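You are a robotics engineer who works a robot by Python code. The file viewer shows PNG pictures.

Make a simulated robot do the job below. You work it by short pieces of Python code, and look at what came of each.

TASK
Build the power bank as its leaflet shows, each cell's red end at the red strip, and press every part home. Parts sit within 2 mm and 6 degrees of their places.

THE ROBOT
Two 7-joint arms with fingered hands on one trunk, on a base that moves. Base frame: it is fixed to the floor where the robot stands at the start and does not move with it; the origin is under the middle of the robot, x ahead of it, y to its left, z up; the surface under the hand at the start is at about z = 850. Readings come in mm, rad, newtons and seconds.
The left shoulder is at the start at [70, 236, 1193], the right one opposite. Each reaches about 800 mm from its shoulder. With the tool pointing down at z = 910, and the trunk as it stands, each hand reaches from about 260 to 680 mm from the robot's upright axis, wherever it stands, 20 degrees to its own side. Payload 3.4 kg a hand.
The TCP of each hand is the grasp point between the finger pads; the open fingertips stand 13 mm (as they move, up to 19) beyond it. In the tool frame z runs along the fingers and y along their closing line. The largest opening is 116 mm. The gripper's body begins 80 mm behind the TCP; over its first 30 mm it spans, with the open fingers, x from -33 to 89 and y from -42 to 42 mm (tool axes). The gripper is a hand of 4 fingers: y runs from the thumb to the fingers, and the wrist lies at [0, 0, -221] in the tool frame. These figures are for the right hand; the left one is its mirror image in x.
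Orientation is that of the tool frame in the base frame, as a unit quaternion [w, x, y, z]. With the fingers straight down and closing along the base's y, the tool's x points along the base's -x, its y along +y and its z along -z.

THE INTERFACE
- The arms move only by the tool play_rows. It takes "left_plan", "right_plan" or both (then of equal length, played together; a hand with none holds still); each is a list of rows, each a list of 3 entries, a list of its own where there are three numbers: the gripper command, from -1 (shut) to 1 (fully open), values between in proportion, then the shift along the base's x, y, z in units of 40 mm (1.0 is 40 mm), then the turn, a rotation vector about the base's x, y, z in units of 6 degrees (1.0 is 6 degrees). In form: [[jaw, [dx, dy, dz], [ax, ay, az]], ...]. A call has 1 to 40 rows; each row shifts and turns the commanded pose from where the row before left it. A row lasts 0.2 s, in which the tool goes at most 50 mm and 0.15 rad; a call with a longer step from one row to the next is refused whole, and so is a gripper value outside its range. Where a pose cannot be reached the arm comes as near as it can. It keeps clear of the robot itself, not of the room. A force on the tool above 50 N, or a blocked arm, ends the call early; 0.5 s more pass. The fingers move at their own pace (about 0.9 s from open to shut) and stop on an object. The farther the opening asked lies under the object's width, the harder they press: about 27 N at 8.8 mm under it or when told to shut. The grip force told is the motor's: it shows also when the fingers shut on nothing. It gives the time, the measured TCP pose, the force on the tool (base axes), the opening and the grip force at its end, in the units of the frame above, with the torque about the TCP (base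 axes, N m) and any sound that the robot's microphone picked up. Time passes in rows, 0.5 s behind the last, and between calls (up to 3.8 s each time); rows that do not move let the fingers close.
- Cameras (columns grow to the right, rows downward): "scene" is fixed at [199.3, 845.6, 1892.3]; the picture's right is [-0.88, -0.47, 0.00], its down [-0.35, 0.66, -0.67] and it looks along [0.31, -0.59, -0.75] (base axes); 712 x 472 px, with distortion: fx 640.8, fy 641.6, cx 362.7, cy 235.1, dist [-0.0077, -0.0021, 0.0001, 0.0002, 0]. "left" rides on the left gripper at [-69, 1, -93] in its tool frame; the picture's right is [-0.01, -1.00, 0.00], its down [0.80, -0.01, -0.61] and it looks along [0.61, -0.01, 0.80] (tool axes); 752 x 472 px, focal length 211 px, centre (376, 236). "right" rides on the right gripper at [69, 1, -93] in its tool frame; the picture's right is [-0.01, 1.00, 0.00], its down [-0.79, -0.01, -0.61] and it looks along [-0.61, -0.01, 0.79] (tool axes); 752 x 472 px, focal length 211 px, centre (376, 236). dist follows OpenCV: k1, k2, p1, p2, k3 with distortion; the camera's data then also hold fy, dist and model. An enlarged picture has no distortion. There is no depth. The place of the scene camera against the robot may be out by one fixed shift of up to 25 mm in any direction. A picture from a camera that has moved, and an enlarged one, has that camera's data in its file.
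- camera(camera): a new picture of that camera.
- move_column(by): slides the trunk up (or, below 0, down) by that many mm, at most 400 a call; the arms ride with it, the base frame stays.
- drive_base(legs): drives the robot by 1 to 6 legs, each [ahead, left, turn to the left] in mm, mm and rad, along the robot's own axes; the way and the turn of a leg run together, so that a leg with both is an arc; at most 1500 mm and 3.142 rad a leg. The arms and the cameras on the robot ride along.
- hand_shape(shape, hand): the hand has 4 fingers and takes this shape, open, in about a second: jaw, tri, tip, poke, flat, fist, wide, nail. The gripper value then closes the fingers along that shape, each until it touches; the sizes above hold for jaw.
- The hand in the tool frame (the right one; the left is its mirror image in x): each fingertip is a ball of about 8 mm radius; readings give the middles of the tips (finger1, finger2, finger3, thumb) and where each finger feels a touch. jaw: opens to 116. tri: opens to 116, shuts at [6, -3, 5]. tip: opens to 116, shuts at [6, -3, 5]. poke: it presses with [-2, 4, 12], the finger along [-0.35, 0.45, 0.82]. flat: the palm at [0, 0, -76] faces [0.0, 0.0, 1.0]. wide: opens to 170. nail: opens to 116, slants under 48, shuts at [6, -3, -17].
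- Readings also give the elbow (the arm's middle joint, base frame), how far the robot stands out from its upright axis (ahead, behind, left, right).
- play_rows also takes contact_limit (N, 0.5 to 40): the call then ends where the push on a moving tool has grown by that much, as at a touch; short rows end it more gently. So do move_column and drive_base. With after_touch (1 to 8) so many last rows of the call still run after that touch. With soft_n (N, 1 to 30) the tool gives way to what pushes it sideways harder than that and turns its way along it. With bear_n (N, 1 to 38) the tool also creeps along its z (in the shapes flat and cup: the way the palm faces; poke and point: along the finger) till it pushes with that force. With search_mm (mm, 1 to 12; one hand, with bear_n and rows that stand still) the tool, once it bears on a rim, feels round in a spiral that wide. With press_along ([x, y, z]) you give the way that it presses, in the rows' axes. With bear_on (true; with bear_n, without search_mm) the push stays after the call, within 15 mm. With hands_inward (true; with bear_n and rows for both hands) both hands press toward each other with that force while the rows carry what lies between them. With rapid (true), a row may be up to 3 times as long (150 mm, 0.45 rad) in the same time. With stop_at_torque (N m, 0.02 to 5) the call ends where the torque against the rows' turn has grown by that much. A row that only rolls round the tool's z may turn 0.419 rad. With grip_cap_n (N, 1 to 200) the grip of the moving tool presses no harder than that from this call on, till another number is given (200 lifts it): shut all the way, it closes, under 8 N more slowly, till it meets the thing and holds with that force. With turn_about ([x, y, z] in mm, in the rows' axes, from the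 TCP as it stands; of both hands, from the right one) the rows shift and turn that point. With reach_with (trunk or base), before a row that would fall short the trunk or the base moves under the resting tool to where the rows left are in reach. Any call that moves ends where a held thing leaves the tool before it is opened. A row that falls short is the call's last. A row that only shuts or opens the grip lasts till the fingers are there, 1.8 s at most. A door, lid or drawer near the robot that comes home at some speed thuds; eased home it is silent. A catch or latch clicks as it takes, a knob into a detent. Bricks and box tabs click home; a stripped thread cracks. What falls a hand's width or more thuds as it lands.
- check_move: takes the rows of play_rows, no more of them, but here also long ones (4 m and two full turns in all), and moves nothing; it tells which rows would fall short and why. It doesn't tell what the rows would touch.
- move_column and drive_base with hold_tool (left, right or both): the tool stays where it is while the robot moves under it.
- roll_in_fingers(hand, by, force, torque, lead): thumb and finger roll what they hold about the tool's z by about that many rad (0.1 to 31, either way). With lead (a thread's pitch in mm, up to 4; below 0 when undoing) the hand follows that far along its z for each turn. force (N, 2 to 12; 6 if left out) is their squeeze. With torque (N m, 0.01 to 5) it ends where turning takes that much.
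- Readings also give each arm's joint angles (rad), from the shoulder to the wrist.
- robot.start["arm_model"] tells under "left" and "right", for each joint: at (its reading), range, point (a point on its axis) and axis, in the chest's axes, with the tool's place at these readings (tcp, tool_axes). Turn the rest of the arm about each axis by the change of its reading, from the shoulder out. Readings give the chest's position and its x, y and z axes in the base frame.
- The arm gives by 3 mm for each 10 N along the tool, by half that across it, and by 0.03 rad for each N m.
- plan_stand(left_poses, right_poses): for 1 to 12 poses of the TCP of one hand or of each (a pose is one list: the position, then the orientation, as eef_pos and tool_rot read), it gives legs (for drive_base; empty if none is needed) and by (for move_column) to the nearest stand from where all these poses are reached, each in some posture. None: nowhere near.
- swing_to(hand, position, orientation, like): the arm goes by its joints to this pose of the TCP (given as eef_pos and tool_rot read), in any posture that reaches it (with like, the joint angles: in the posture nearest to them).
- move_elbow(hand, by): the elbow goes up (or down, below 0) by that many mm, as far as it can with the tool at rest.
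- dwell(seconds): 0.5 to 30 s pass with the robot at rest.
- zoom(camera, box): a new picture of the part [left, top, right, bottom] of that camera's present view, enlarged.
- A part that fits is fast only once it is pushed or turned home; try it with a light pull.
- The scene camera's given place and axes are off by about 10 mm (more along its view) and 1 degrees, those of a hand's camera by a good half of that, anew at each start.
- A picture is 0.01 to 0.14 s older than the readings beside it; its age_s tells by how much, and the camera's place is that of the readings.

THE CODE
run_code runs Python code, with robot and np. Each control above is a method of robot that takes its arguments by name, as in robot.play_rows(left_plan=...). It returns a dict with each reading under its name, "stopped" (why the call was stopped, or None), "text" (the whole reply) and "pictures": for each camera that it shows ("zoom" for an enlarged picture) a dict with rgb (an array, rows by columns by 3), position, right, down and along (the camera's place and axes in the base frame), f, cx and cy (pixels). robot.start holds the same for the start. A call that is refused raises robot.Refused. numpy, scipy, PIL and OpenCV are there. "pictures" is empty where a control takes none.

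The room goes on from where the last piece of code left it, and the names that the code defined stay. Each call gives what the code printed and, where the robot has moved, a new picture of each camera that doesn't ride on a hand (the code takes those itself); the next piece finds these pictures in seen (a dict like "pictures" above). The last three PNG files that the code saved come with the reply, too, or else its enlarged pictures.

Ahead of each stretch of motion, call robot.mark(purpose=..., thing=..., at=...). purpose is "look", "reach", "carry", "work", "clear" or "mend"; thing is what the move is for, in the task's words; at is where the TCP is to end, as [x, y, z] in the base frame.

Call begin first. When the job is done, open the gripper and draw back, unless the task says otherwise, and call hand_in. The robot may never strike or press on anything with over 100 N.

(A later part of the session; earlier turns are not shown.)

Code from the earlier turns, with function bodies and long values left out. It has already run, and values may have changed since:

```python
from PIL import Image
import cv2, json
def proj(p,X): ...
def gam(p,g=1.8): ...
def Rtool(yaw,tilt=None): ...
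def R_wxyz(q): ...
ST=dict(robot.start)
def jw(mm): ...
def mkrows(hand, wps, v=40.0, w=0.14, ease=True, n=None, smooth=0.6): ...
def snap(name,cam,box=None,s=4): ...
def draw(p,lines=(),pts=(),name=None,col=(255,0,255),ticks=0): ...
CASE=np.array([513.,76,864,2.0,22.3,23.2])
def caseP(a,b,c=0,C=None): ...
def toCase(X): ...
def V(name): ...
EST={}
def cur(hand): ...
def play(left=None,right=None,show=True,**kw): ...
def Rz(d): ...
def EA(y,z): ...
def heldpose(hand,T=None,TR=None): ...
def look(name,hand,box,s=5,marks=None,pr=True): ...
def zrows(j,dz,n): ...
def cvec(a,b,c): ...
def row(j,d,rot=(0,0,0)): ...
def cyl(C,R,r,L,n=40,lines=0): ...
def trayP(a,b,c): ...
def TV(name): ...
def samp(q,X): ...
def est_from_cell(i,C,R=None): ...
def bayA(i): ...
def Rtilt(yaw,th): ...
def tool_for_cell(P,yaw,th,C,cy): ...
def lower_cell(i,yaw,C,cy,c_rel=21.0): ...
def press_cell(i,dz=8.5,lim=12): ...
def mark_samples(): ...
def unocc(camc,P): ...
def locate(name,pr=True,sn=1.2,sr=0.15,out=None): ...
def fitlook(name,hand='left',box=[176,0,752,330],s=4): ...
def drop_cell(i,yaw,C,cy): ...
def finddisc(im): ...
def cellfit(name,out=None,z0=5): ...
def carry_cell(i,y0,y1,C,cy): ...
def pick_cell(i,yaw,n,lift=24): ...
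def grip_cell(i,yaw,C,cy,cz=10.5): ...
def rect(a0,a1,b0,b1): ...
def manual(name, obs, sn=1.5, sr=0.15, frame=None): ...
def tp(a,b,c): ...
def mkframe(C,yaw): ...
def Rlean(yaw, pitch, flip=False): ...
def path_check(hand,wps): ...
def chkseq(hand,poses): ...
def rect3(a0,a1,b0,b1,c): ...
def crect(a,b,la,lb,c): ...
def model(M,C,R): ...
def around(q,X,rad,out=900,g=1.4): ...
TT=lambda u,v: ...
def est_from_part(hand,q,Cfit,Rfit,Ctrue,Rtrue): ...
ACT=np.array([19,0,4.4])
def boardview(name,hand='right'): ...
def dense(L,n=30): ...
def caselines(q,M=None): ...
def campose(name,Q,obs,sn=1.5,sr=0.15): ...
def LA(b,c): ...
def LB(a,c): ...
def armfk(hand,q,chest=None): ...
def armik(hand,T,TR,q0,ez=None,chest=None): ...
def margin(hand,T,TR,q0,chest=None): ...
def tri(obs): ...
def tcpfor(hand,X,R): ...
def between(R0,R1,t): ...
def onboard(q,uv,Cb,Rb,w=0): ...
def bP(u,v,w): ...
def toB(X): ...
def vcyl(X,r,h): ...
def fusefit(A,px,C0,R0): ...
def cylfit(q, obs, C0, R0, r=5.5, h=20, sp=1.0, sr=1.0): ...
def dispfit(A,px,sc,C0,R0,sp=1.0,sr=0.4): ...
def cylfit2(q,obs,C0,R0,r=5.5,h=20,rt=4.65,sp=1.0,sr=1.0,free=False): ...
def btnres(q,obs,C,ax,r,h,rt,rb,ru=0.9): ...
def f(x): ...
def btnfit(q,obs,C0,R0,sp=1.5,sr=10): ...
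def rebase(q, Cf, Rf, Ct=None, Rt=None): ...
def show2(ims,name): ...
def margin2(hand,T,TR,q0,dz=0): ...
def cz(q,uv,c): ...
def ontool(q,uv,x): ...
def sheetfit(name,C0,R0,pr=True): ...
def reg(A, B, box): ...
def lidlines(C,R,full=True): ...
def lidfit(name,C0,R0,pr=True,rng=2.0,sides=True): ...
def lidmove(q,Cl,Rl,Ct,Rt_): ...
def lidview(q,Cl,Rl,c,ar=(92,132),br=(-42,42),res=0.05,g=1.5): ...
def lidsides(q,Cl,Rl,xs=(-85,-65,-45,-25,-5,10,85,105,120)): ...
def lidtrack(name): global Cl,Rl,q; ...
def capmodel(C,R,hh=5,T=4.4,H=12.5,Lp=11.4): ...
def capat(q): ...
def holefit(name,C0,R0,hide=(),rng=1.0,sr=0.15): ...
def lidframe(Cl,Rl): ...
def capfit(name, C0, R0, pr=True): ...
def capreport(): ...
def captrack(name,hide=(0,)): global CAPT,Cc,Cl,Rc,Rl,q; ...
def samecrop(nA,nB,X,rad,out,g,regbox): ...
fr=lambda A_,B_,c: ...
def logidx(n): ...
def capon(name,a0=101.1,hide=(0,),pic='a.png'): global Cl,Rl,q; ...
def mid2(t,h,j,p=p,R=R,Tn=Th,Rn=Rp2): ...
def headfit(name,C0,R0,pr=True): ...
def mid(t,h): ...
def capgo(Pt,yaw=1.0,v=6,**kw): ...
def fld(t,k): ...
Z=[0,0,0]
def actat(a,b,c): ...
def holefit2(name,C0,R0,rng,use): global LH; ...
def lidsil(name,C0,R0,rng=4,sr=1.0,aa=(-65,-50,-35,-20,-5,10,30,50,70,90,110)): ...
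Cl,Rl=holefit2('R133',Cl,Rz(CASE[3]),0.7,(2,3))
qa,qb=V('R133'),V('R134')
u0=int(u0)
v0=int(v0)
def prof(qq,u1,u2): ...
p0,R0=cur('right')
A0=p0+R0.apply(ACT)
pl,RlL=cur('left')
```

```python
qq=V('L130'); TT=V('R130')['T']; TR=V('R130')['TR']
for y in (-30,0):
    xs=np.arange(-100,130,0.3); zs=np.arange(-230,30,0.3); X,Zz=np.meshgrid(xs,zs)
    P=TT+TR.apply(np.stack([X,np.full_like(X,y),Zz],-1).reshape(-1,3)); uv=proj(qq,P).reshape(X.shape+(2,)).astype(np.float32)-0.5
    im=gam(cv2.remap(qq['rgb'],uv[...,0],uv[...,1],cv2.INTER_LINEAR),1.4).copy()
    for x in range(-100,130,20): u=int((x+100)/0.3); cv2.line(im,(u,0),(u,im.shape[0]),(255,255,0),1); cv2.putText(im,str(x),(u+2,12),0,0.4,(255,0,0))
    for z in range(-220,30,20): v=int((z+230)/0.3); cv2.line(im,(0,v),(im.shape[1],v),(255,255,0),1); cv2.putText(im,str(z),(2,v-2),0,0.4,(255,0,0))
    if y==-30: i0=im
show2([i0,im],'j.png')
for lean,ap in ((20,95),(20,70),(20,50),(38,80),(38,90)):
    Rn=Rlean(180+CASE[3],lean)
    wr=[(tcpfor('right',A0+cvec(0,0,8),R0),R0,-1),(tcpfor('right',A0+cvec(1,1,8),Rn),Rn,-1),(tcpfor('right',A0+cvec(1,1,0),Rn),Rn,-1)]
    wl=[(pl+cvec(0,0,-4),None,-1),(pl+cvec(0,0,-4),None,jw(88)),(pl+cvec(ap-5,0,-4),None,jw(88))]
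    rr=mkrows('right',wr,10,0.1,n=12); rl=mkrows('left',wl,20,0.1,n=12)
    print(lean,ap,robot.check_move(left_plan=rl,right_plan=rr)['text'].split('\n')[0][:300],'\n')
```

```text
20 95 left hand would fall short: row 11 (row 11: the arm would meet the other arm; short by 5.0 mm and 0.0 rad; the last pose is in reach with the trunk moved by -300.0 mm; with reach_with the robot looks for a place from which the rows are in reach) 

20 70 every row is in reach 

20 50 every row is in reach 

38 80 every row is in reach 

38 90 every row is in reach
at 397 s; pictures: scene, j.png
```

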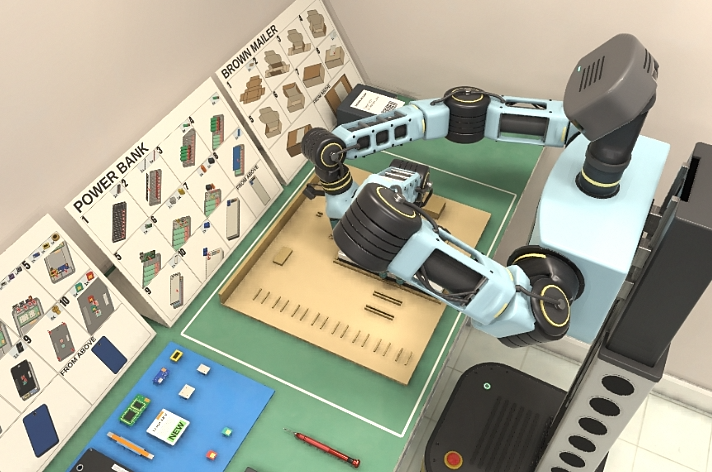

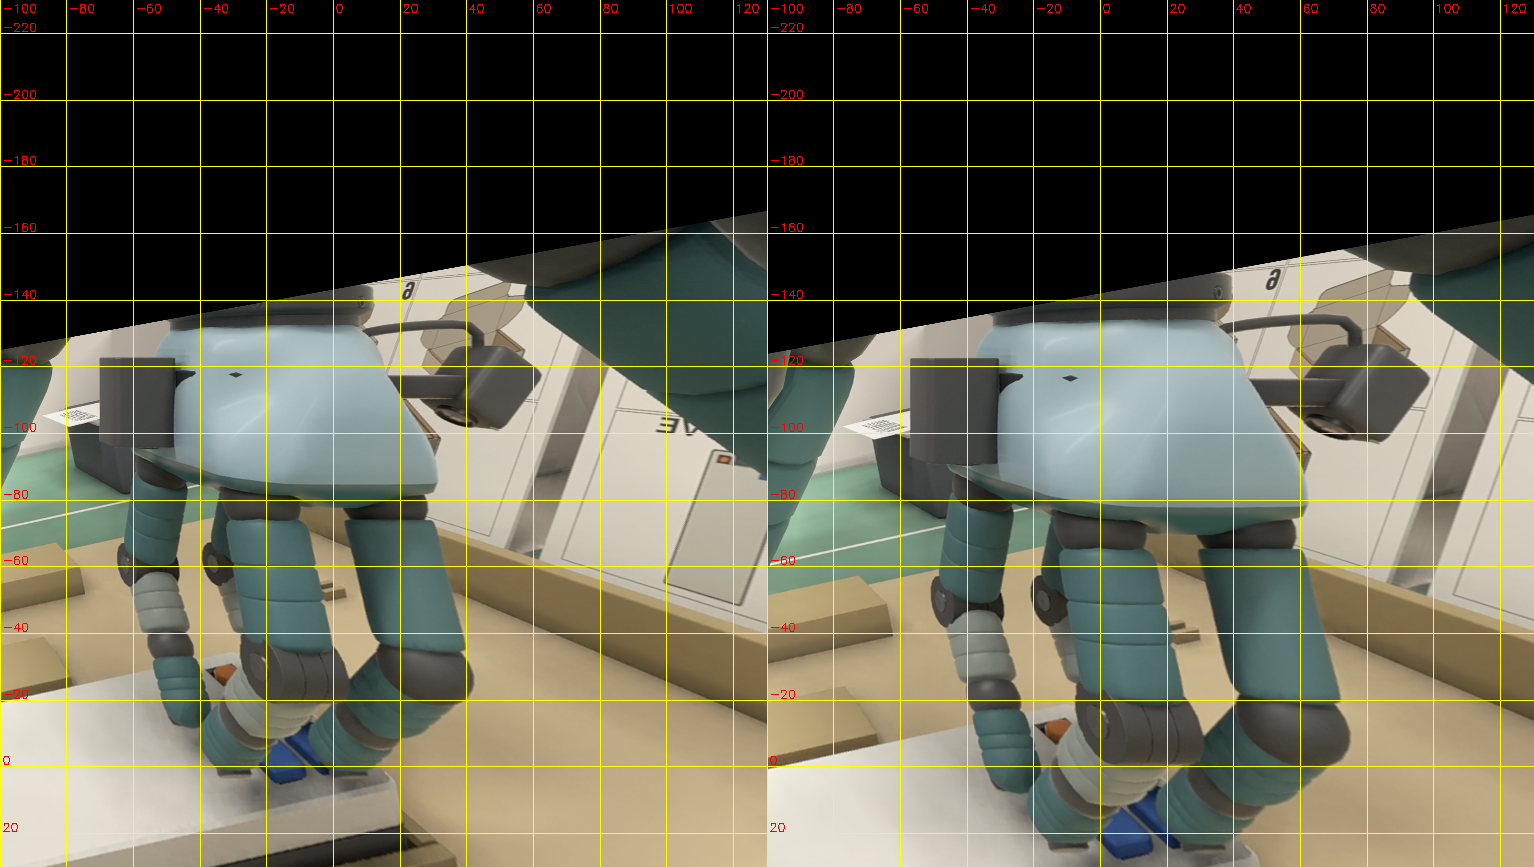

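```python
p0,R0=cur('right'); A0=p0+R0.apply(ACT)
Ah=A0+cvec(0.5,0.5,6.6)     # hover about 1.5 mm over the display
R37=Rlean(180+CASE[3],37)
pl,RlL=cur('left')
robot.mark(purpose='mend',thing='lid',at=[float(x) for x in pl+cvec(58,0,-4)])
rl=[row(-1,cvec(0,0,-2.5),Z),row(-1,cvec(0,0,-1.5),Z),row(jw(78),Z,Z),row(jw(88),Z,Z)]
sl=[4,10,14,14,11,5]; rl+=[row(jw(88),cvec(s,0,0),Z) for s in sl]
rr0=[row(-1,Z,Z),row(-1,cvec(0,0,2),Z),row(-1,cvec(0,0.3,4),Z)]
p1=p0+cvec(0,0.3,6); EST['right']=(p1,R0)
wr=[(tcpfor('right',Ah+cvec(0,0,1.5),between(R0,R37,0.5)),between(R0,R37,0.5),-1),(tcpfor('right',Ah,R37),R37,-1)]
rr=rr0+mkrows('right',wr,6,0.08,n=6); EST['right']=(p0,R0)
print(robot.check_move(left_plan=rl,right_plan=rr+[row(-1,Z,Z)])['text'])
r=play(left=rl,right=rr)
r=play(left=[row(jw(82),Z,Z),row(jw(76),Z,Z),row(jw(66),Z,Z),row(-1,Z,Z),row(-1,Z,Z),row(-1,Z,Z)],grip_cap_n=26)
snap('R135','right'); snap('L135','left')
q=V('R135'); Cl,Rl=holefit2('R135',Cl,Rz(CASE[3]),2.5,(2,3)); Cl,Rl=holefit2('R135',Cl,Rz(CASE[3]),0.7,(2,3))
print('ACT',Rl.inv().apply(q['T']+q['TR'].apply(ACT)-Cl),toCase(Cl))
qL=V('L135')
a=draw(around(q,Cl+Rl.apply([117,0,0]),60,900,g=1.3),lidlines(Cl,Rl))
show2([a,around(qL,caseP(112,0,40),70,900)['rgb']],'j.png')
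```

```text
right hand would fall short: row 8 (row 8: joint 2, 6 at its end (1 is at the shoulder); short by 1.0 mm and 0.052 rad; no clear posture reaches the last pose from here; it does with the base 100.0 mm ahead and 0.0 to the left; it does with the tool turned by [0.314, -0.367, -0.227] rad about the base axes; with reach_with the robot looks for a place from which the rows are in reach)
left fingertips at the last pose, as now bent (base frame): [[558.0, 37.0, 879.0], [596.0, 38.0, 879.0], [593.0, 127.0, 879.0], [555.0, 125.0, 879.0]]
right fingertips at the last pose, as now bent (base frame): [[630.0, 74.0, 897.0], [600.0, 74.0, 920.0], [600.0, 85.0, 920.0], [629.0, 85.0, 897.0]]
t=399.4 stopped=None
  left pos [560.4, 80.9, 885.3] ypr [-178.28   -0.23   -0.23] F [-0.6, -0.5, -0.4] M [-0.04, -0.03, 0.01] open 87.5 grip 0.0 elbow [457.3, 328.7, 1252.6]
  right pos [616.4, 78.4, 911.6] ypr [-177.79  -30.85   -0.25] F [0.3, 0.7, -0.3] M [0.01, -0.01, -0.02] open 0.0 grip 8.2 elbow [480.7, -95.8, 1103.1]
  * right hand out of reach, approached as far as the arm can : row 8 (row 8: joint 2, 6 at its end (1 is at the shoulder); short by 2.0 mm and 0.052 rad)
  * left joints allow a turn about the tool's z of : [5.934, -0.349]
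  * right joints allow a turn about the tool's z of : [3.84, -2.094]
  est left [560.4  80.9 885.3] case [48.3 -0.2 23.8] reading in case [48.3 -0.2 23.8]
  est right [616.9  79.2 912.8] case [104.7  -3.8  51.3] reading in case [104.2  -4.6  50.1]
t=401.1 stopped=None
  left pos [560.6, 81.1, 885.1] ypr [-1.7828e+02 -1.1000e-01 -2.3000e-01] F [-0.6, 1.1, -0.3] M [-0.09, -0.04, -0.03] open 71.0 grip 26.1 elbow [457.3, 328.7, 1252.6]
  right pos [616.6, 78.4, 911.5] ypr [-177.79  -30.85   -0.25] F [-0.1, -0.3, -0.6] M [0.0, 0.01, 0.0] open 0.0 grip 8.5 elbow [480.7, -95.8, 1103.1]
  * left_mean force : [-0.02, 0.11, -0.15]
  * left_touch : [[-19.1, 39.6, 4.2], [19.5, 38.5, 3.9], [18.8, -39.3, 4.9], [-18.9, -39.5, 4.8]]
  * right_mean force : [0.01, 0.01, 0.12]
  * left joints allow a turn about the tool's z of : [5.934, -0.349]
  est left [560.4  80.9 885.3] case [48.3 -0.2 23.8] reading in case [48.5 -0.  23.6]
pos(case) [108.83   1.81  24.2 ] ypr(case) [0.03 0.02 0.03] sd [0.29 0.07 0.24 0.14 0.15 0.14]
 res [ 2.34  3.32 -0.23  0.2   0.2  -0.29  0.02  0.03  0.03 -0.01 -0.08 -0.07
 -0.07 -0.07 -0.07 -0.07 -0.01 -0.13  0.05  0.05  0.06 -0.84  0.01  0.01
  0.01  0.01]
pos(case) [109.32   1.96  24.61] ypr(case) [0.02 0.03 0.03] sd [0.24 0.05 0.19 0.14 0.15 0.14]
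 res [-0.1   0.06  0.04  0.03  0.03 -0.06 -0.04  0.06 -0.01 -0.01  0.   -0.05
  0.01 -0.09 -0.07  0.01  0.12  0.13 -0.02  0.07 -0.08  0.08 -0.42  0.11
 -0.    0.    0.01]
ACT [117.84599323  -3.92454751  12.1556881 ] [ 0.32120096  1.92725368 24.66539602]
at 401 s; pictures: scene, j.png
```

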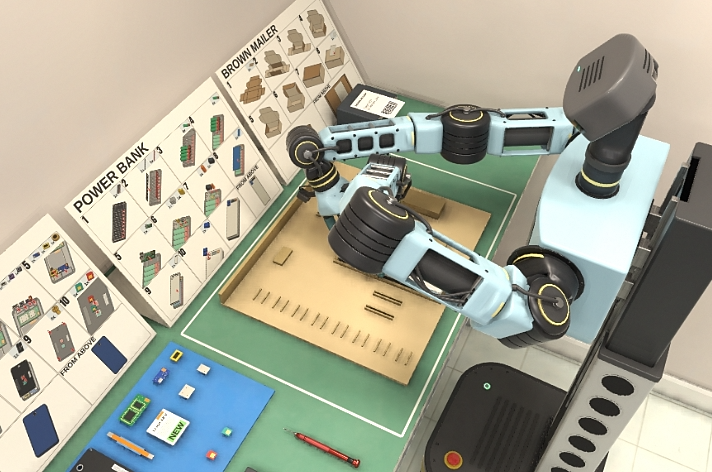

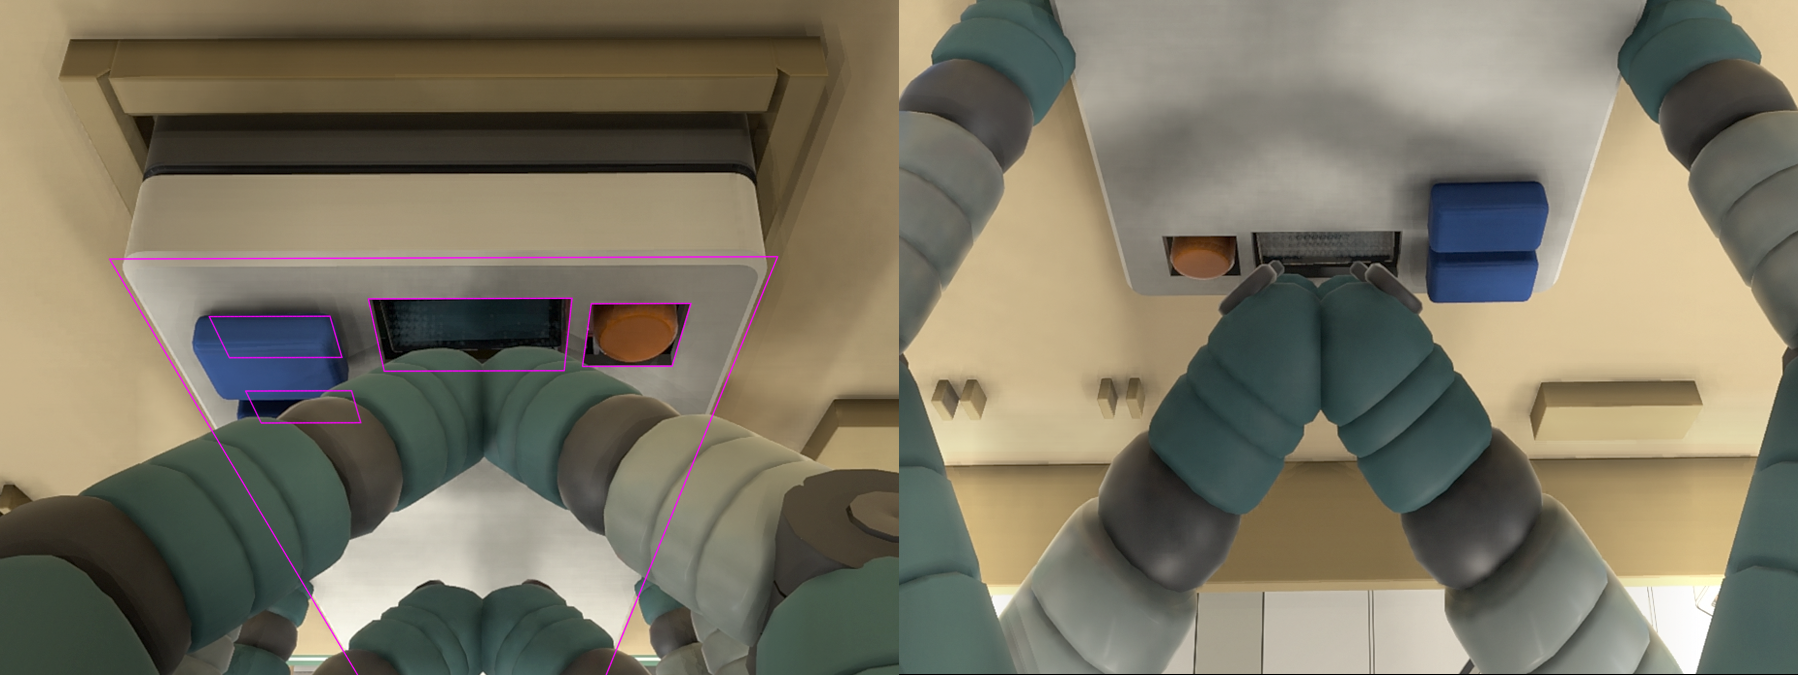

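```python
print(ST['right_joint angles'],ST['left_joint angles'])
EST['right']=(np.array(ST['right_eef_pos']),R_wxyz(ST['right_tool_rot']))
p0,R0=cur('right'); A0=p0+R0.apply(ACT)
R28=Rlean(180+CASE[3],28.5)
wr=[(tcpfor('right',A0+cvec(0.8,1.3,-1.0),R28),R28,-1)]
rr=mkrows('right',wr,6,0.03,n=2)+zrows(-1,-10.0,5)+[row(-1,Z,Z)]*2
print(robot.check_move(right_plan=rr)['text'])
```

```text
[1.527, -0.391, -1.415, 0.326, -1.389, 1.995, -0.819] [2.206, 0.382, -2.225, 1.993, -1.124, 1.035, 2.894]
every row is in reach
right fingertips at the last pose, as now bent (base frame): [[629.0, 74.0, 886.0], [596.0, 74.0, 905.0], [596.0, 85.0, 905.0], [628.0, 85.0, 887.0]]
at 401 s; pictures: scene
```

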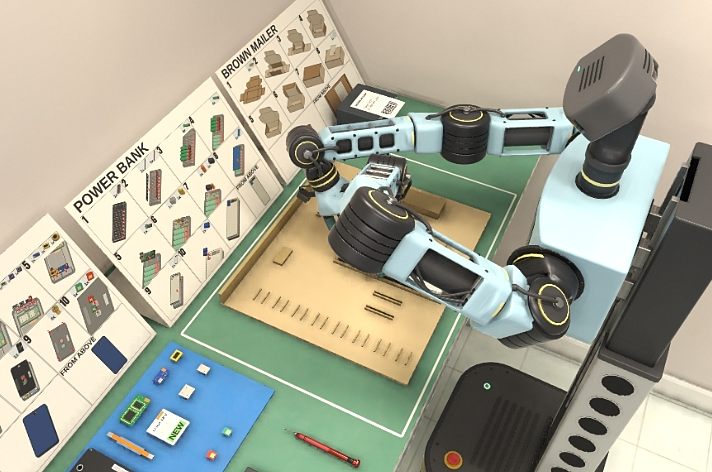

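```python
robot.mark(purpose='mend',thing='display, held down',at=[float(x) for x in p0+cvec(0.8,1.3,-4)])
rr=mkrows('right',wr,6,0.03,n=2)+zrows(-1,-9.0,5)+[row(-1,Z,Z)]*2
r=play(right=rr)
snap('R136','right'); snap('L136','left')
q=V('R136'); Cl,Rl=holefit2('R136',Cl,Rz(CASE[3]),2.5,(2,3)); Cl,Rl=holefit2('R136',Cl,Rz(CASE[3]),0.7,(2,3))
print('ACT',Rl.inv().apply(q['T']+q['TR'].apply(ACT)-Cl),toCase(Cl))
qL=V('L136')
a=draw(around(q,Cl+Rl.apply([117,0,0]),45,900,g=1.3),lidlines(Cl,Rl))
show2([a,around(qL,caseP(112,0,28),45,900)['rgb']],'j.png')
```

```text
t=403.0 stopped=None
  left pos [560.5, 81.0, 885.0] ypr [-1.7828e+02 -1.1000e-01 -2.3000e-01] F [1.5, 2.0, -0.6] M [-0.09, -0.04, -0.04] open 71.1 grip 26.8 elbow [459.0, 328.9, 1249.7]
  right pos [614.4, 81.1, 907.0] ypr [-1.7836e+02 -2.7910e+01  7.0000e-02] F [1.2, -1.9, 15.9] M [-0.07, -0.25, -0.05] open 0.0 grip 8.1 elbow [488.6, -117.5, 1098.7]
  * left_mean force : [1.84, 1.92, 0.03]
  * left_touch : [[-19.3, 39.0, 4.2], [19.5, 38.5, 3.4], [19.3, -39.1, 5.2], [-18.5, -40.0, 3.5]]
  * right_mean force : [1.75, -1.35, 14.91]
  * right_touch : [[20.6, 4.1, 9.8], None, None, None]
  * right joints allow a turn about the tool's z of : [3.665, -2.269]
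  est right [614.4  81.1 907. ] case [102.3  -1.8  45.5] reading in case [102.3  -1.8  45.5]
pos(case) [111.66   2.5   26.74] ypr(case) [-0.01  0.    0.11] sd [0.77 0.23 0.71 0.15 0.15 0.14]
 res [ 2.23 -0.69 -1.11  0.96  0.01 -0.02 -0.02 -0.01 -0.21 -0.21 -0.27 -0.27
  1.73  1.02  0.12  0.01  0.01  0.01  0.02]
pos(case) [109.56   2.08  24.81] ypr(case) [0.01 0.02 0.03] sd [0.6  0.16 0.55 0.14 0.15 0.14]
 res [-0.01  0.1   0.06  0.03 -0.01 -0.04 -0.05 -0.02 -0.02 -0.03  0.04 -0.01
  0.11 -0.54  0.07 -0.02  0.01  0.05]
ACT [117.78462412  -3.1324688    7.64229537] [ 0.55948235  2.05694296 24.85106213]
at 403 s; pictures: scene, j.png
```

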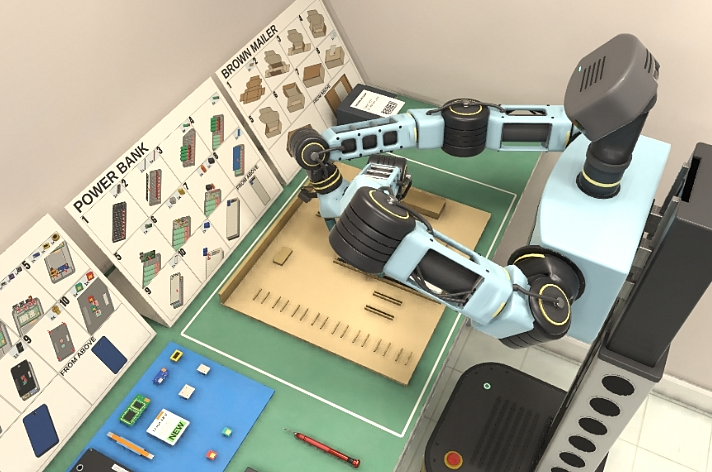

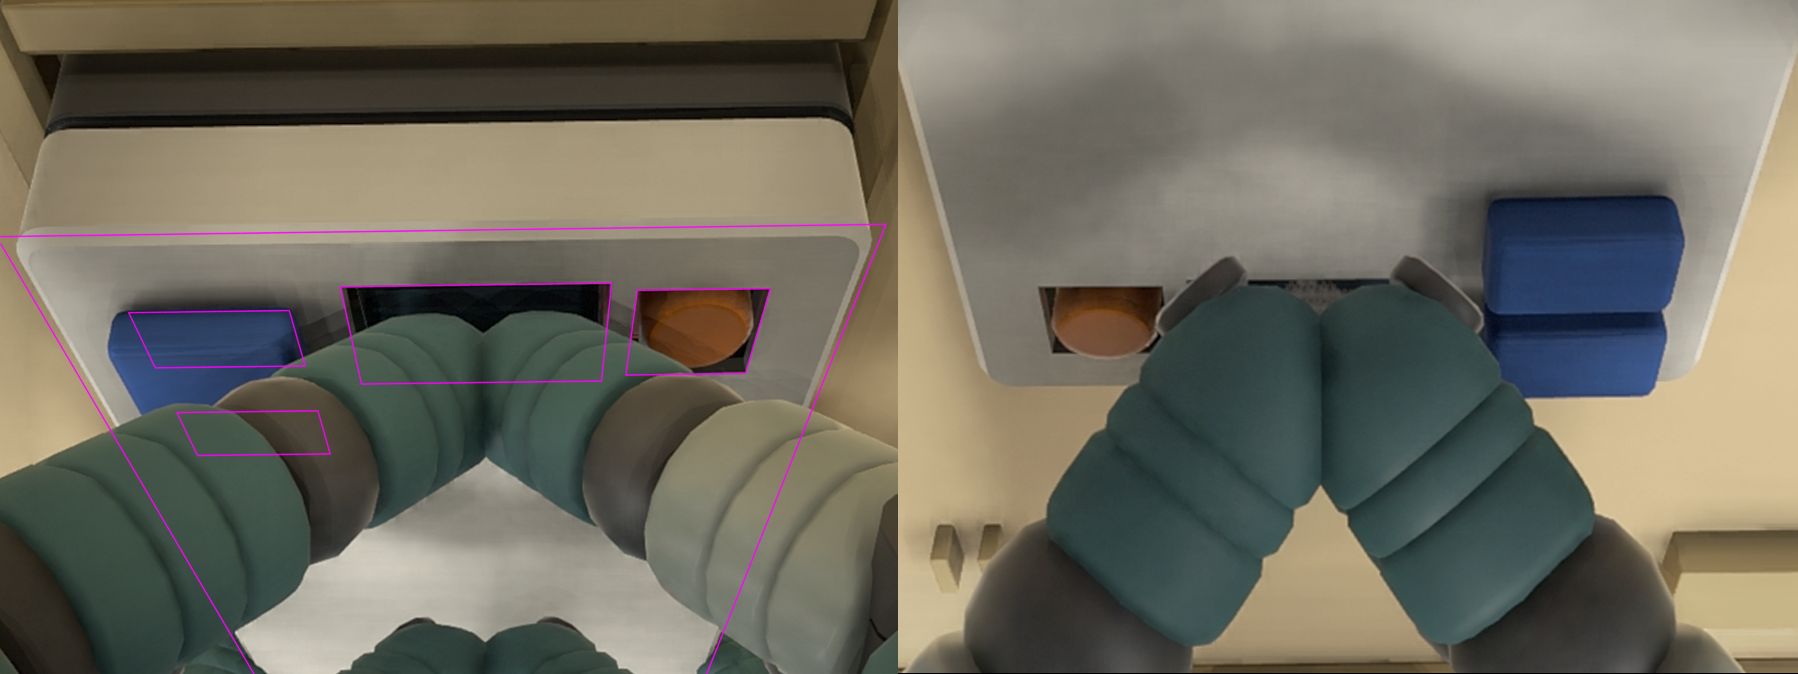

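```python
EST['right']=(wr[0][0]+np.array([0,0,-9.0]),R28)
LHOME=cur('left'); LHOME_READ=(np.array(ST['left_eef_pos']),R_wxyz(ST['left_tool_rot']))
robot.mark(purpose='mend',thing='lid',at=[float(x) for x in LHOME[0]+[0,0,6]])
r=play(left=zrows(-1,6,6)+[row(-1,Z,Z)]*2)
snap('R137','right'); snap('L137','left')
q=V('R137'); qL=V('L137')
show2([around(q,Cl+Rl.apply([117,0,0]),48,900,g=1.3)['rgb'],around(qL,caseP(112,0,28),45,900)['rgb']],'j.png')
```

```text
t=404.7 stopped=None
  left pos [559.5, 80.5, 887.5] ypr [-178.28   -0.34   -0.35] F [6.2, 1.3, -6.6] M [0.0, 0.2, -0.07] open 71.0 grip 26.2 elbow [458.2, 329.6, 1253.3]
  right pos [614.7, 81.0, 907.1] ypr [-178.42  -28.24    0.31] F [0.0, -0.4, 16.8] M [-0.05, -0.16, 0.0] open 0.0 grip 7.5 elbow [488.6, -117.5, 1098.7]
  * left_mean force : [5.15, -0.16, -5.53]
  * left_touch : [[-19.3, 38.5, 3.8], [18.9, 38.9, 4.6], [19.1, -40.0, 4.1], [-18.8, -39.7, 4.5]]
  * right_mean force : [-0.27, -0.63, 16.67]
  * left joints allow a turn about the tool's z of : [5.934, -0.349]
  * heard : pop, pop, pop
  est left [560.4  80.9 891.3] case [48.3 -0.2 29.8] reading in case [47.4 -0.6 26. ]
at 405 s; pictures: scene, j.png
```

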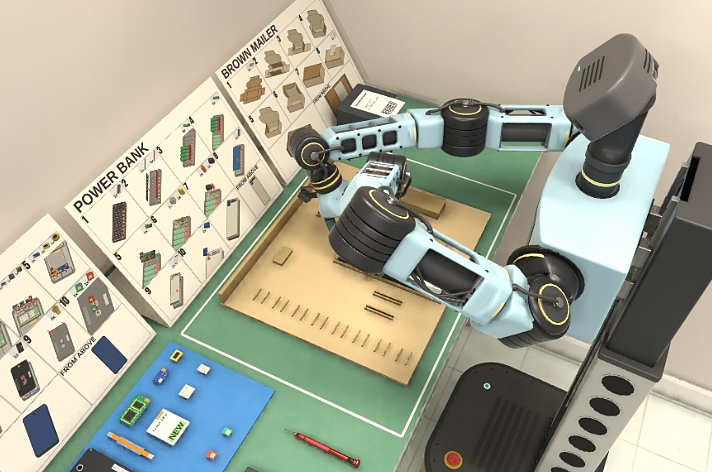

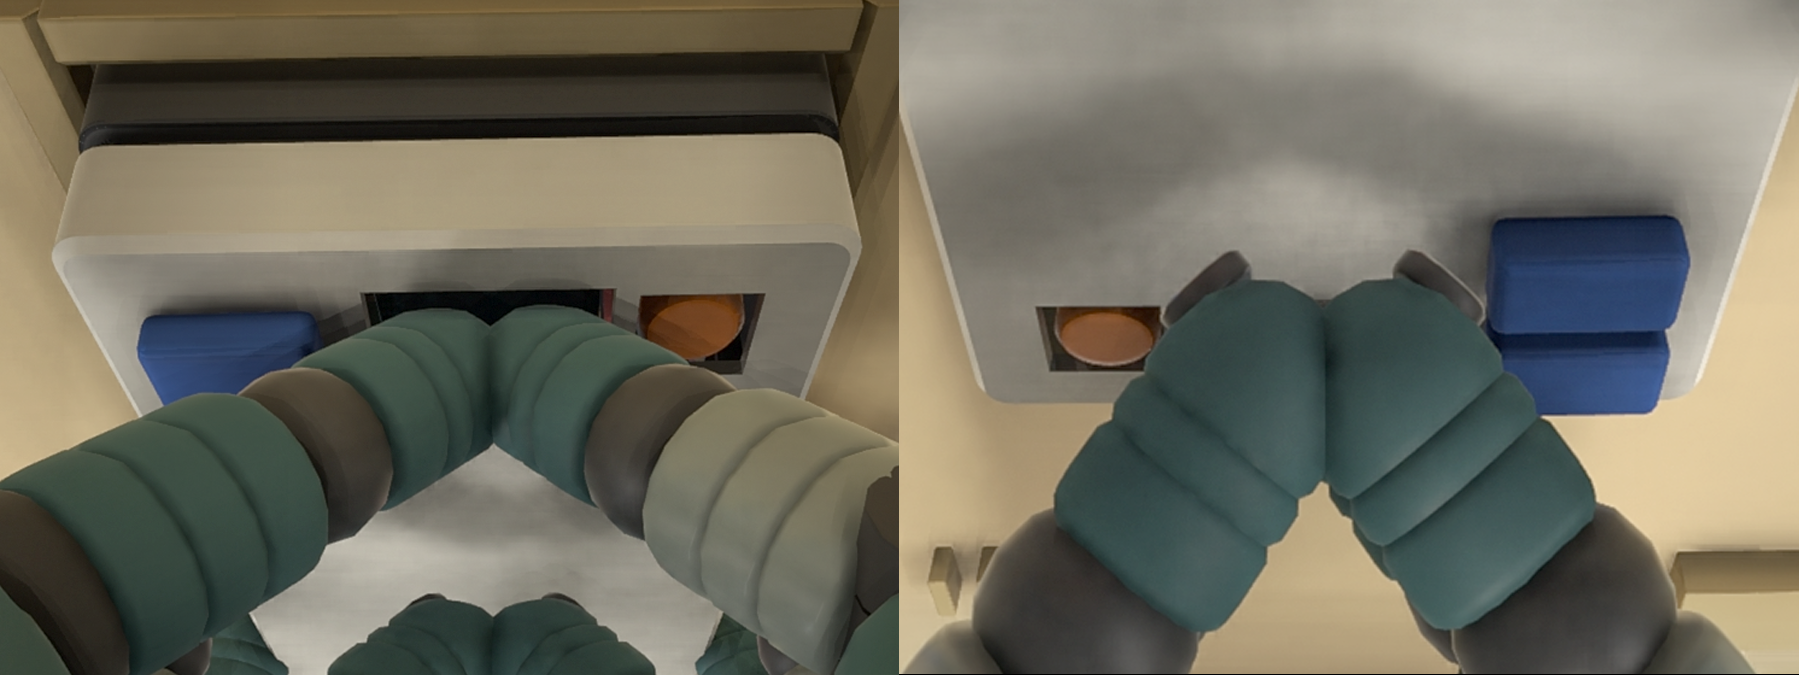

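```python
p0,R0=cur('right')
robot.mark(purpose='mend',thing='lid',at=[float(x) for x in cur('left')[0]+cvec(0.9,0,-1)])
rr=[row(-1,cvec(0,0,d),Z) for d in (2,3,3,4,6,6,3)]+[row(-1,Z,Z)]*2
rl=[row(-1,cvec(0.5,0,-0.5),Z),row(-1,cvec(0.4,0,-0.5),Z)]+[row(-1,Z,Z)]*7
t=robot.check_move(left_plan=rl,right_plan=rr)['text']; print(t)
if t.startswith('every row'):
    r=play(left=rl,right=rr)
    snap('R138','right'); snap('L138','left')
    q=V('R138'); qL=V('L138')
    show2([around(q,Cl+Rl.apply([117,0,0]),48,900,g=1.5)['rgb'],around(qL,caseP(112,0,28),45,900,g=1.3)['rgb']],'j.png')
```

```text
every row is in reach
left fingertips at the last pose, as now bent (base frame): [[543.0, 37.0, 884.0], [581.0, 39.0, 884.0], [578.0, 127.0, 884.0], [540.0, 124.0, 885.0]]
right fingertips at the last pose, as now bent (base frame): [[629.0, 74.0, 914.0], [596.0, 74.0, 933.0], [596.0, 85.0, 933.0], [628.0, 85.0, 915.0]]
t=407.3 stopped=None
  left pos [561.2, 80.5, 889.2] ypr [-1.7828e+02 -1.1000e-01 -3.5000e-01] F [0.1, 0.6, -1.8] M [0.04, 0.0, -0.03] open 71.1 grip 26.1 elbow [458.3, 328.5, 1254.1]
  right pos [614.4, 80.3, 928.7] ypr [-178.39  -28.49    0.18] F [0.6, 0.5, -0.1] M [0.0, -0.01, -0.02] open 0.0 grip 7.8 elbow [489.3, -120.8, 1107.6]
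  * left_mean force : [-0.4, 0.32, -0.21]
  * left_touch : [[-19.2, 39.6, 4.1], [18.7, 39.1, 4.1], [19.2, -40.4, 4.6], [-18.9, -40.0, 3.4]]
  * right_mean force : [-0.26, 0.09, 0.13]
  * left joints allow a turn about the tool's z of : [5.934, -0.349]
  * right joints allow a turn about the tool's z of : [2.793, -2.269]
  est left [561.3  80.9 890.3] case [49.2 -0.2 28.8] reading in case [49.1 -0.6 27.7]
  est right [616.8  79.8 927.9] case [104.6  -3.2  66.4] reading in case [102.2  -2.6  67.2]
at 407 s; pictures: scene, j.png
```

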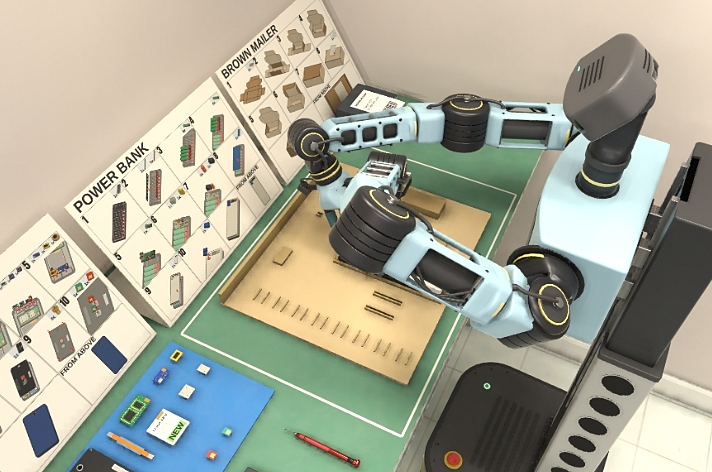

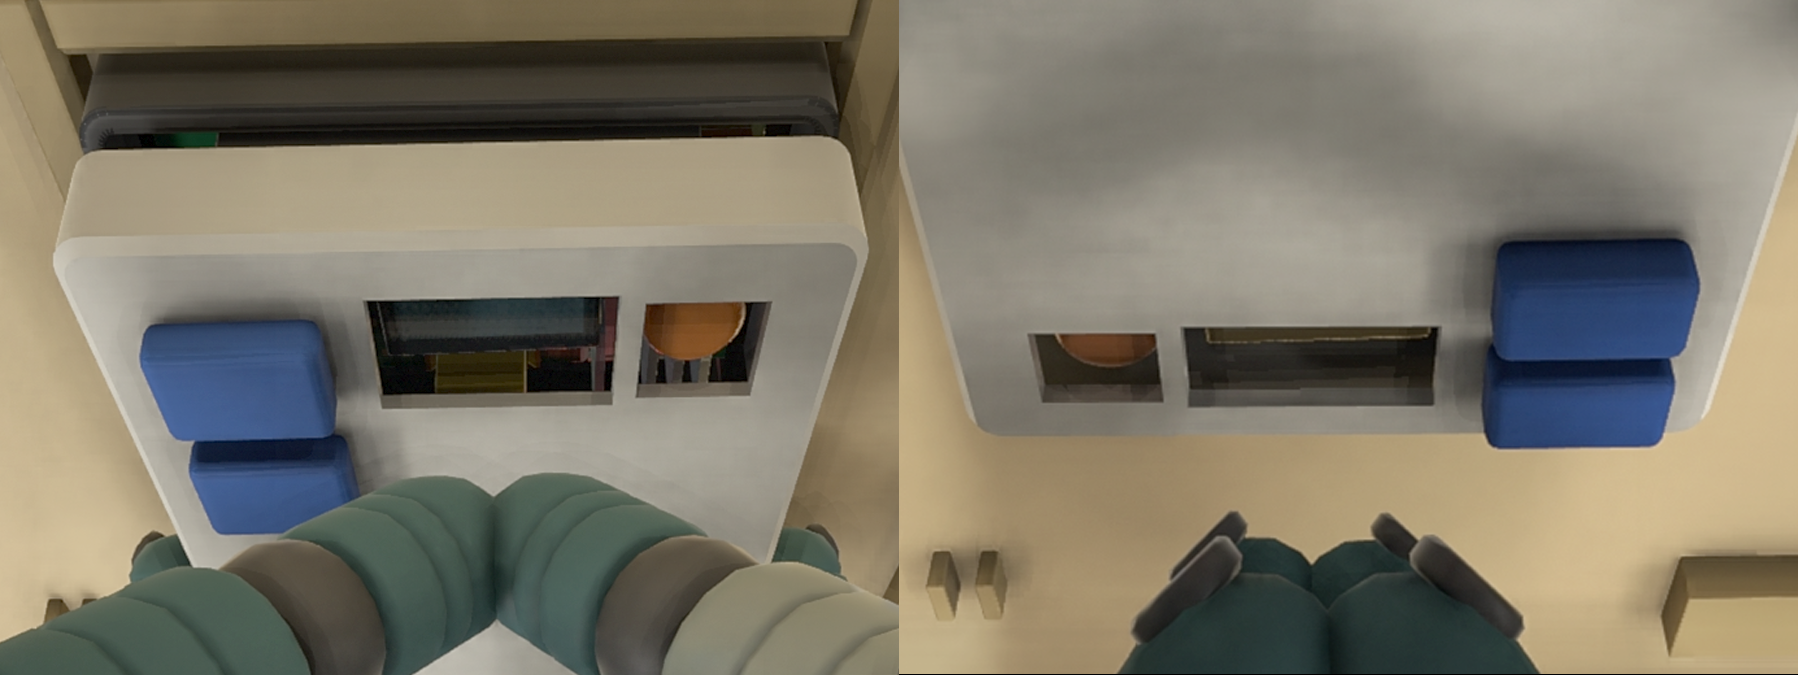

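```python
EST['right']=(np.array(ST['right_eef_pos']),R_wxyz(ST['right_tool_rot']))
LREF=cur('left'); LREF_READ=(np.array(ST['left_eef_pos']),R_wxyz(ST['left_tool_rot'])); RREF=cur('right')
pl,RlL=LREF; p0,R0=cur('right')
Rd=Rtool(180+CASE[3]); R15=Rlean(180+CASE[3],20)
up=[1,2,3,4,4,3,2,1,0,0,0,0,0,0,0,0]; side=[0,0,0,0,0,2,6,11,15,15,13,8,4,1,0,0]
rl=[row(-1,cvec(0,s,u),Z) for u,s in zip(up,side)]; print(sum(up),sum(side))
wr=[(caseP(103,-8,88),R15,-1),(caseP(103,-45,90),between(R15,Rd,0.4),0.0),(caseP(95,-78,80),between(R15,Rd,0.8),1.0),(caseP(55,-81,52),Rd,1.0),(caseP(50,-81,43),Rd,1.0)]
rr=mkrows('right',wr,20,0.08,n=16)
P=p0+np.cumsum([np.array(w[1])*40 for w in rr],0); Lp=np.cumsum(np.c_[side,up],0)
for i in range(16): print(i,np.round(toCase(P[i])),round((rr[i][0]+1)*58),Lp[i])
t=robot.check_move(left_plan=rl,right_plan=rr)['text']; print(t)
```

```text
20 75
0 [102.  -3.  69.] 0 [0 1]
1 [102.  -4.  73.] 0 [0 3]
2 [103.  -6.  80.] 0 [0 6]
3 [103. -10.  86.] 0 [ 0 10]
4 [103. -18.  88.] 16 [ 0 14]
5 [103. -30.  89.] 35 [ 2 17]
6 [102. -43.  89.] 55 [ 8 19]
7 [101. -55.  87.] 75 [19 20]
8 [ 98. -66.  84.] 95 [34 20]
9 [ 93. -75.  79.] 115 [49 20]
10 [ 85. -79.  73.] 116 [62 20]
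11 [ 75. -80.  66.] 116 [70 20]
12 [ 65. -80.  59.] 116 [74 20]
13 [ 56. -81.  51.] 116 [75 20]
14 [ 51. -81.  45.] 116 [75 20]
15 [ 50. -81.  43.] 116 [75 20]
every row is in reach
left fingertips at the last pose, as now bent (base frame): [[541.0, 112.0, 904.0], [579.0, 114.0, 904.0], [576.0, 202.0, 904.0], [538.0, 199.0, 905.0]]
right fingertips at the last pose, as now bent (base frame): [[584.0, -6.0, 899.0], [546.0, -6.0, 899.0], [546.0, 5.0, 900.0], [583.0, 5.0, 900.0]]
at 407 s; pictures: scene
```

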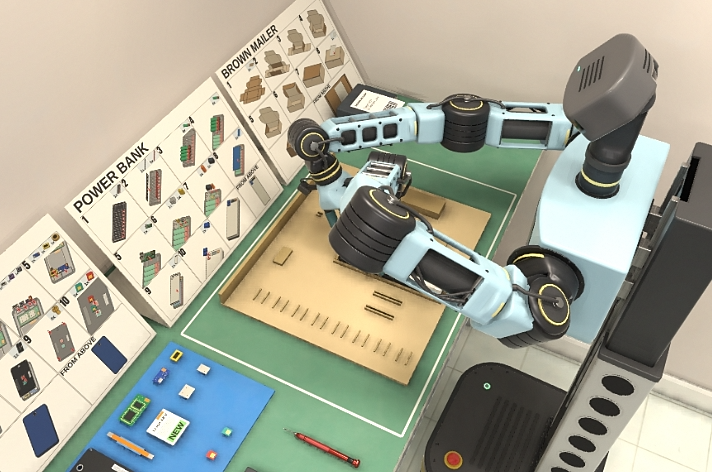

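```python
up=[1,2,3,4,4,3,2,1]+[0]*10; side=[0,0,0,0,0,3,9,15,18,15,10,4,1,0,0,0,0,0]
rl=[row(-1,cvec(0,s,u),Z) for u,s in zip(up,side)]; print(sum(up),sum(side))
R18=Rlean(180+CASE[3],18)
wr=[(caseP(108,-6,86),R18,-1),(caseP(114,-45,89),between(R18,Rd,0.4),-0.1),(caseP(112,-80,82),between(R18,Rd,0.8),1.0),(caseP(58,-84,52),Rd,1.0),(caseP(50,-84,43),Rd,1.0)]
rr=mkrows('right',wr,16,0.06,n=18)
P=p0+np.cumsum([np.array(w[1])*40 for w in rr],0); Lp=np.cumsum(np.c_[side,up],0)
for i in range(18): print(i,np.round(toCase(P[i])),round((rr[i][0]+1)*58),Lp[i])
t=robot.check_move(left_plan=rl,right_plan=rr)['text']; print(t)
```

```text
20 75
0 [103.  -3.  68.] 0 [0 1]
1 [104.  -3.  72.] 0 [0 3]
2 [105.  -4.  77.] 0 [0 6]
3 [107.  -5.  82.] 0 [ 0 10]
4 [108.  -9.  85.] 1 [ 0 14]
5 [110. -19.  87.] 17 [ 3 17]
6 [112. -31.  88.] 34 [12 19]
7 [113. -43.  88.] 50 [27 20]
8 [113. -55.  87.] 71 [45 20]
9 [113. -67.  85.] 93 [60 20]
10 [110. -77.  81.] 115 [70 20]
11 [102. -81.  76.] 116 [74 20]
12 [ 91. -82.  70.] 116 [75 20]
13 [ 80. -82.  64.] 116 [75 20]
14 [ 69. -83.  58.] 116 [75 20]
15 [ 59. -84.  52.] 116 [75 20]
16 [ 52. -84.  45.] 116 [75 20]
17 [ 50. -84.  43.] 116 [75 20]
every row is in reach
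left fingertips at the last pose, as now bent (base frame): [[541.0, 112.0, 904.0], [579.0, 114.0, 904.0], [576.0, 202.0, 904.0], [538.0, 199.0, 905.0]]
right fingertips at the last pose, as now bent (base frame): [[584.0, -9.0, 898.0], [546.0, -9.0, 898.0], [546.0, 2.0, 899.0], [583.0, 2.0, 899.0]]
at 407 s; pictures: scene
```

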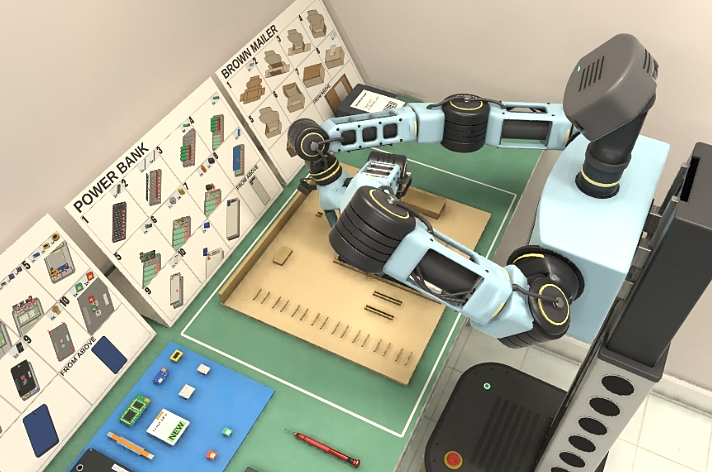

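```python
robot.mark(purpose='mend',thing='blue sheet',at=[float(x) for x in caseP(50,-84,43)])
r=play(left=rl,right=rr)
snap('R139','right'); snap('L139','left')
q=V('R139'); qL=V('L139')
Image.fromarray(q['rgb']).resize((1500,941)).save('j.png')
Image.fromarray(qL['rgb']).resize((1500,941)).save('k.png')
```

```text
t=412.0 stopped=None
  left pos [559.3, 154.8, 909.6] ypr [-1.7828e+02  1.0000e-02 -4.6000e-01] F [-0.3, 0.5, -0.6] M [0.0, -0.01, 0.01] open 71.1 grip 25.7 elbow [418.4, 397.7, 1257.7]
  right pos [565.8, -2.2, 903.3] ypr [-1.7805e+02 -2.3000e-01  1.1000e-01] F [-0.2, -0.3, 0.1] M [0.0, 0.02, -0.01] open 115.6 grip 0.0 elbow [499.2, -302.7, 1109.4]
  * left_touch : [[-19.7, 39.0, 4.2], [19.0, 39.3, 4.0], [18.8, -40.2, 4.9], [-19.1, -39.8, 4.0]]
  * left joints allow a turn about the tool's z of : [5.76, -0.349]
  * right joints allow a turn about the tool's z of : [3.142, -2.793]
  est left [558.8 155.9 910.3] case [49.2 74.8 48.8] reading in case [49.7 73.7 48.1]
  est right [564.9  -2.8 904.5] case [ 50. -84.  43.] reading in case [ 50.9 -83.4  41.8]
at 412 s; pictures: scene, j.png, k.png
```

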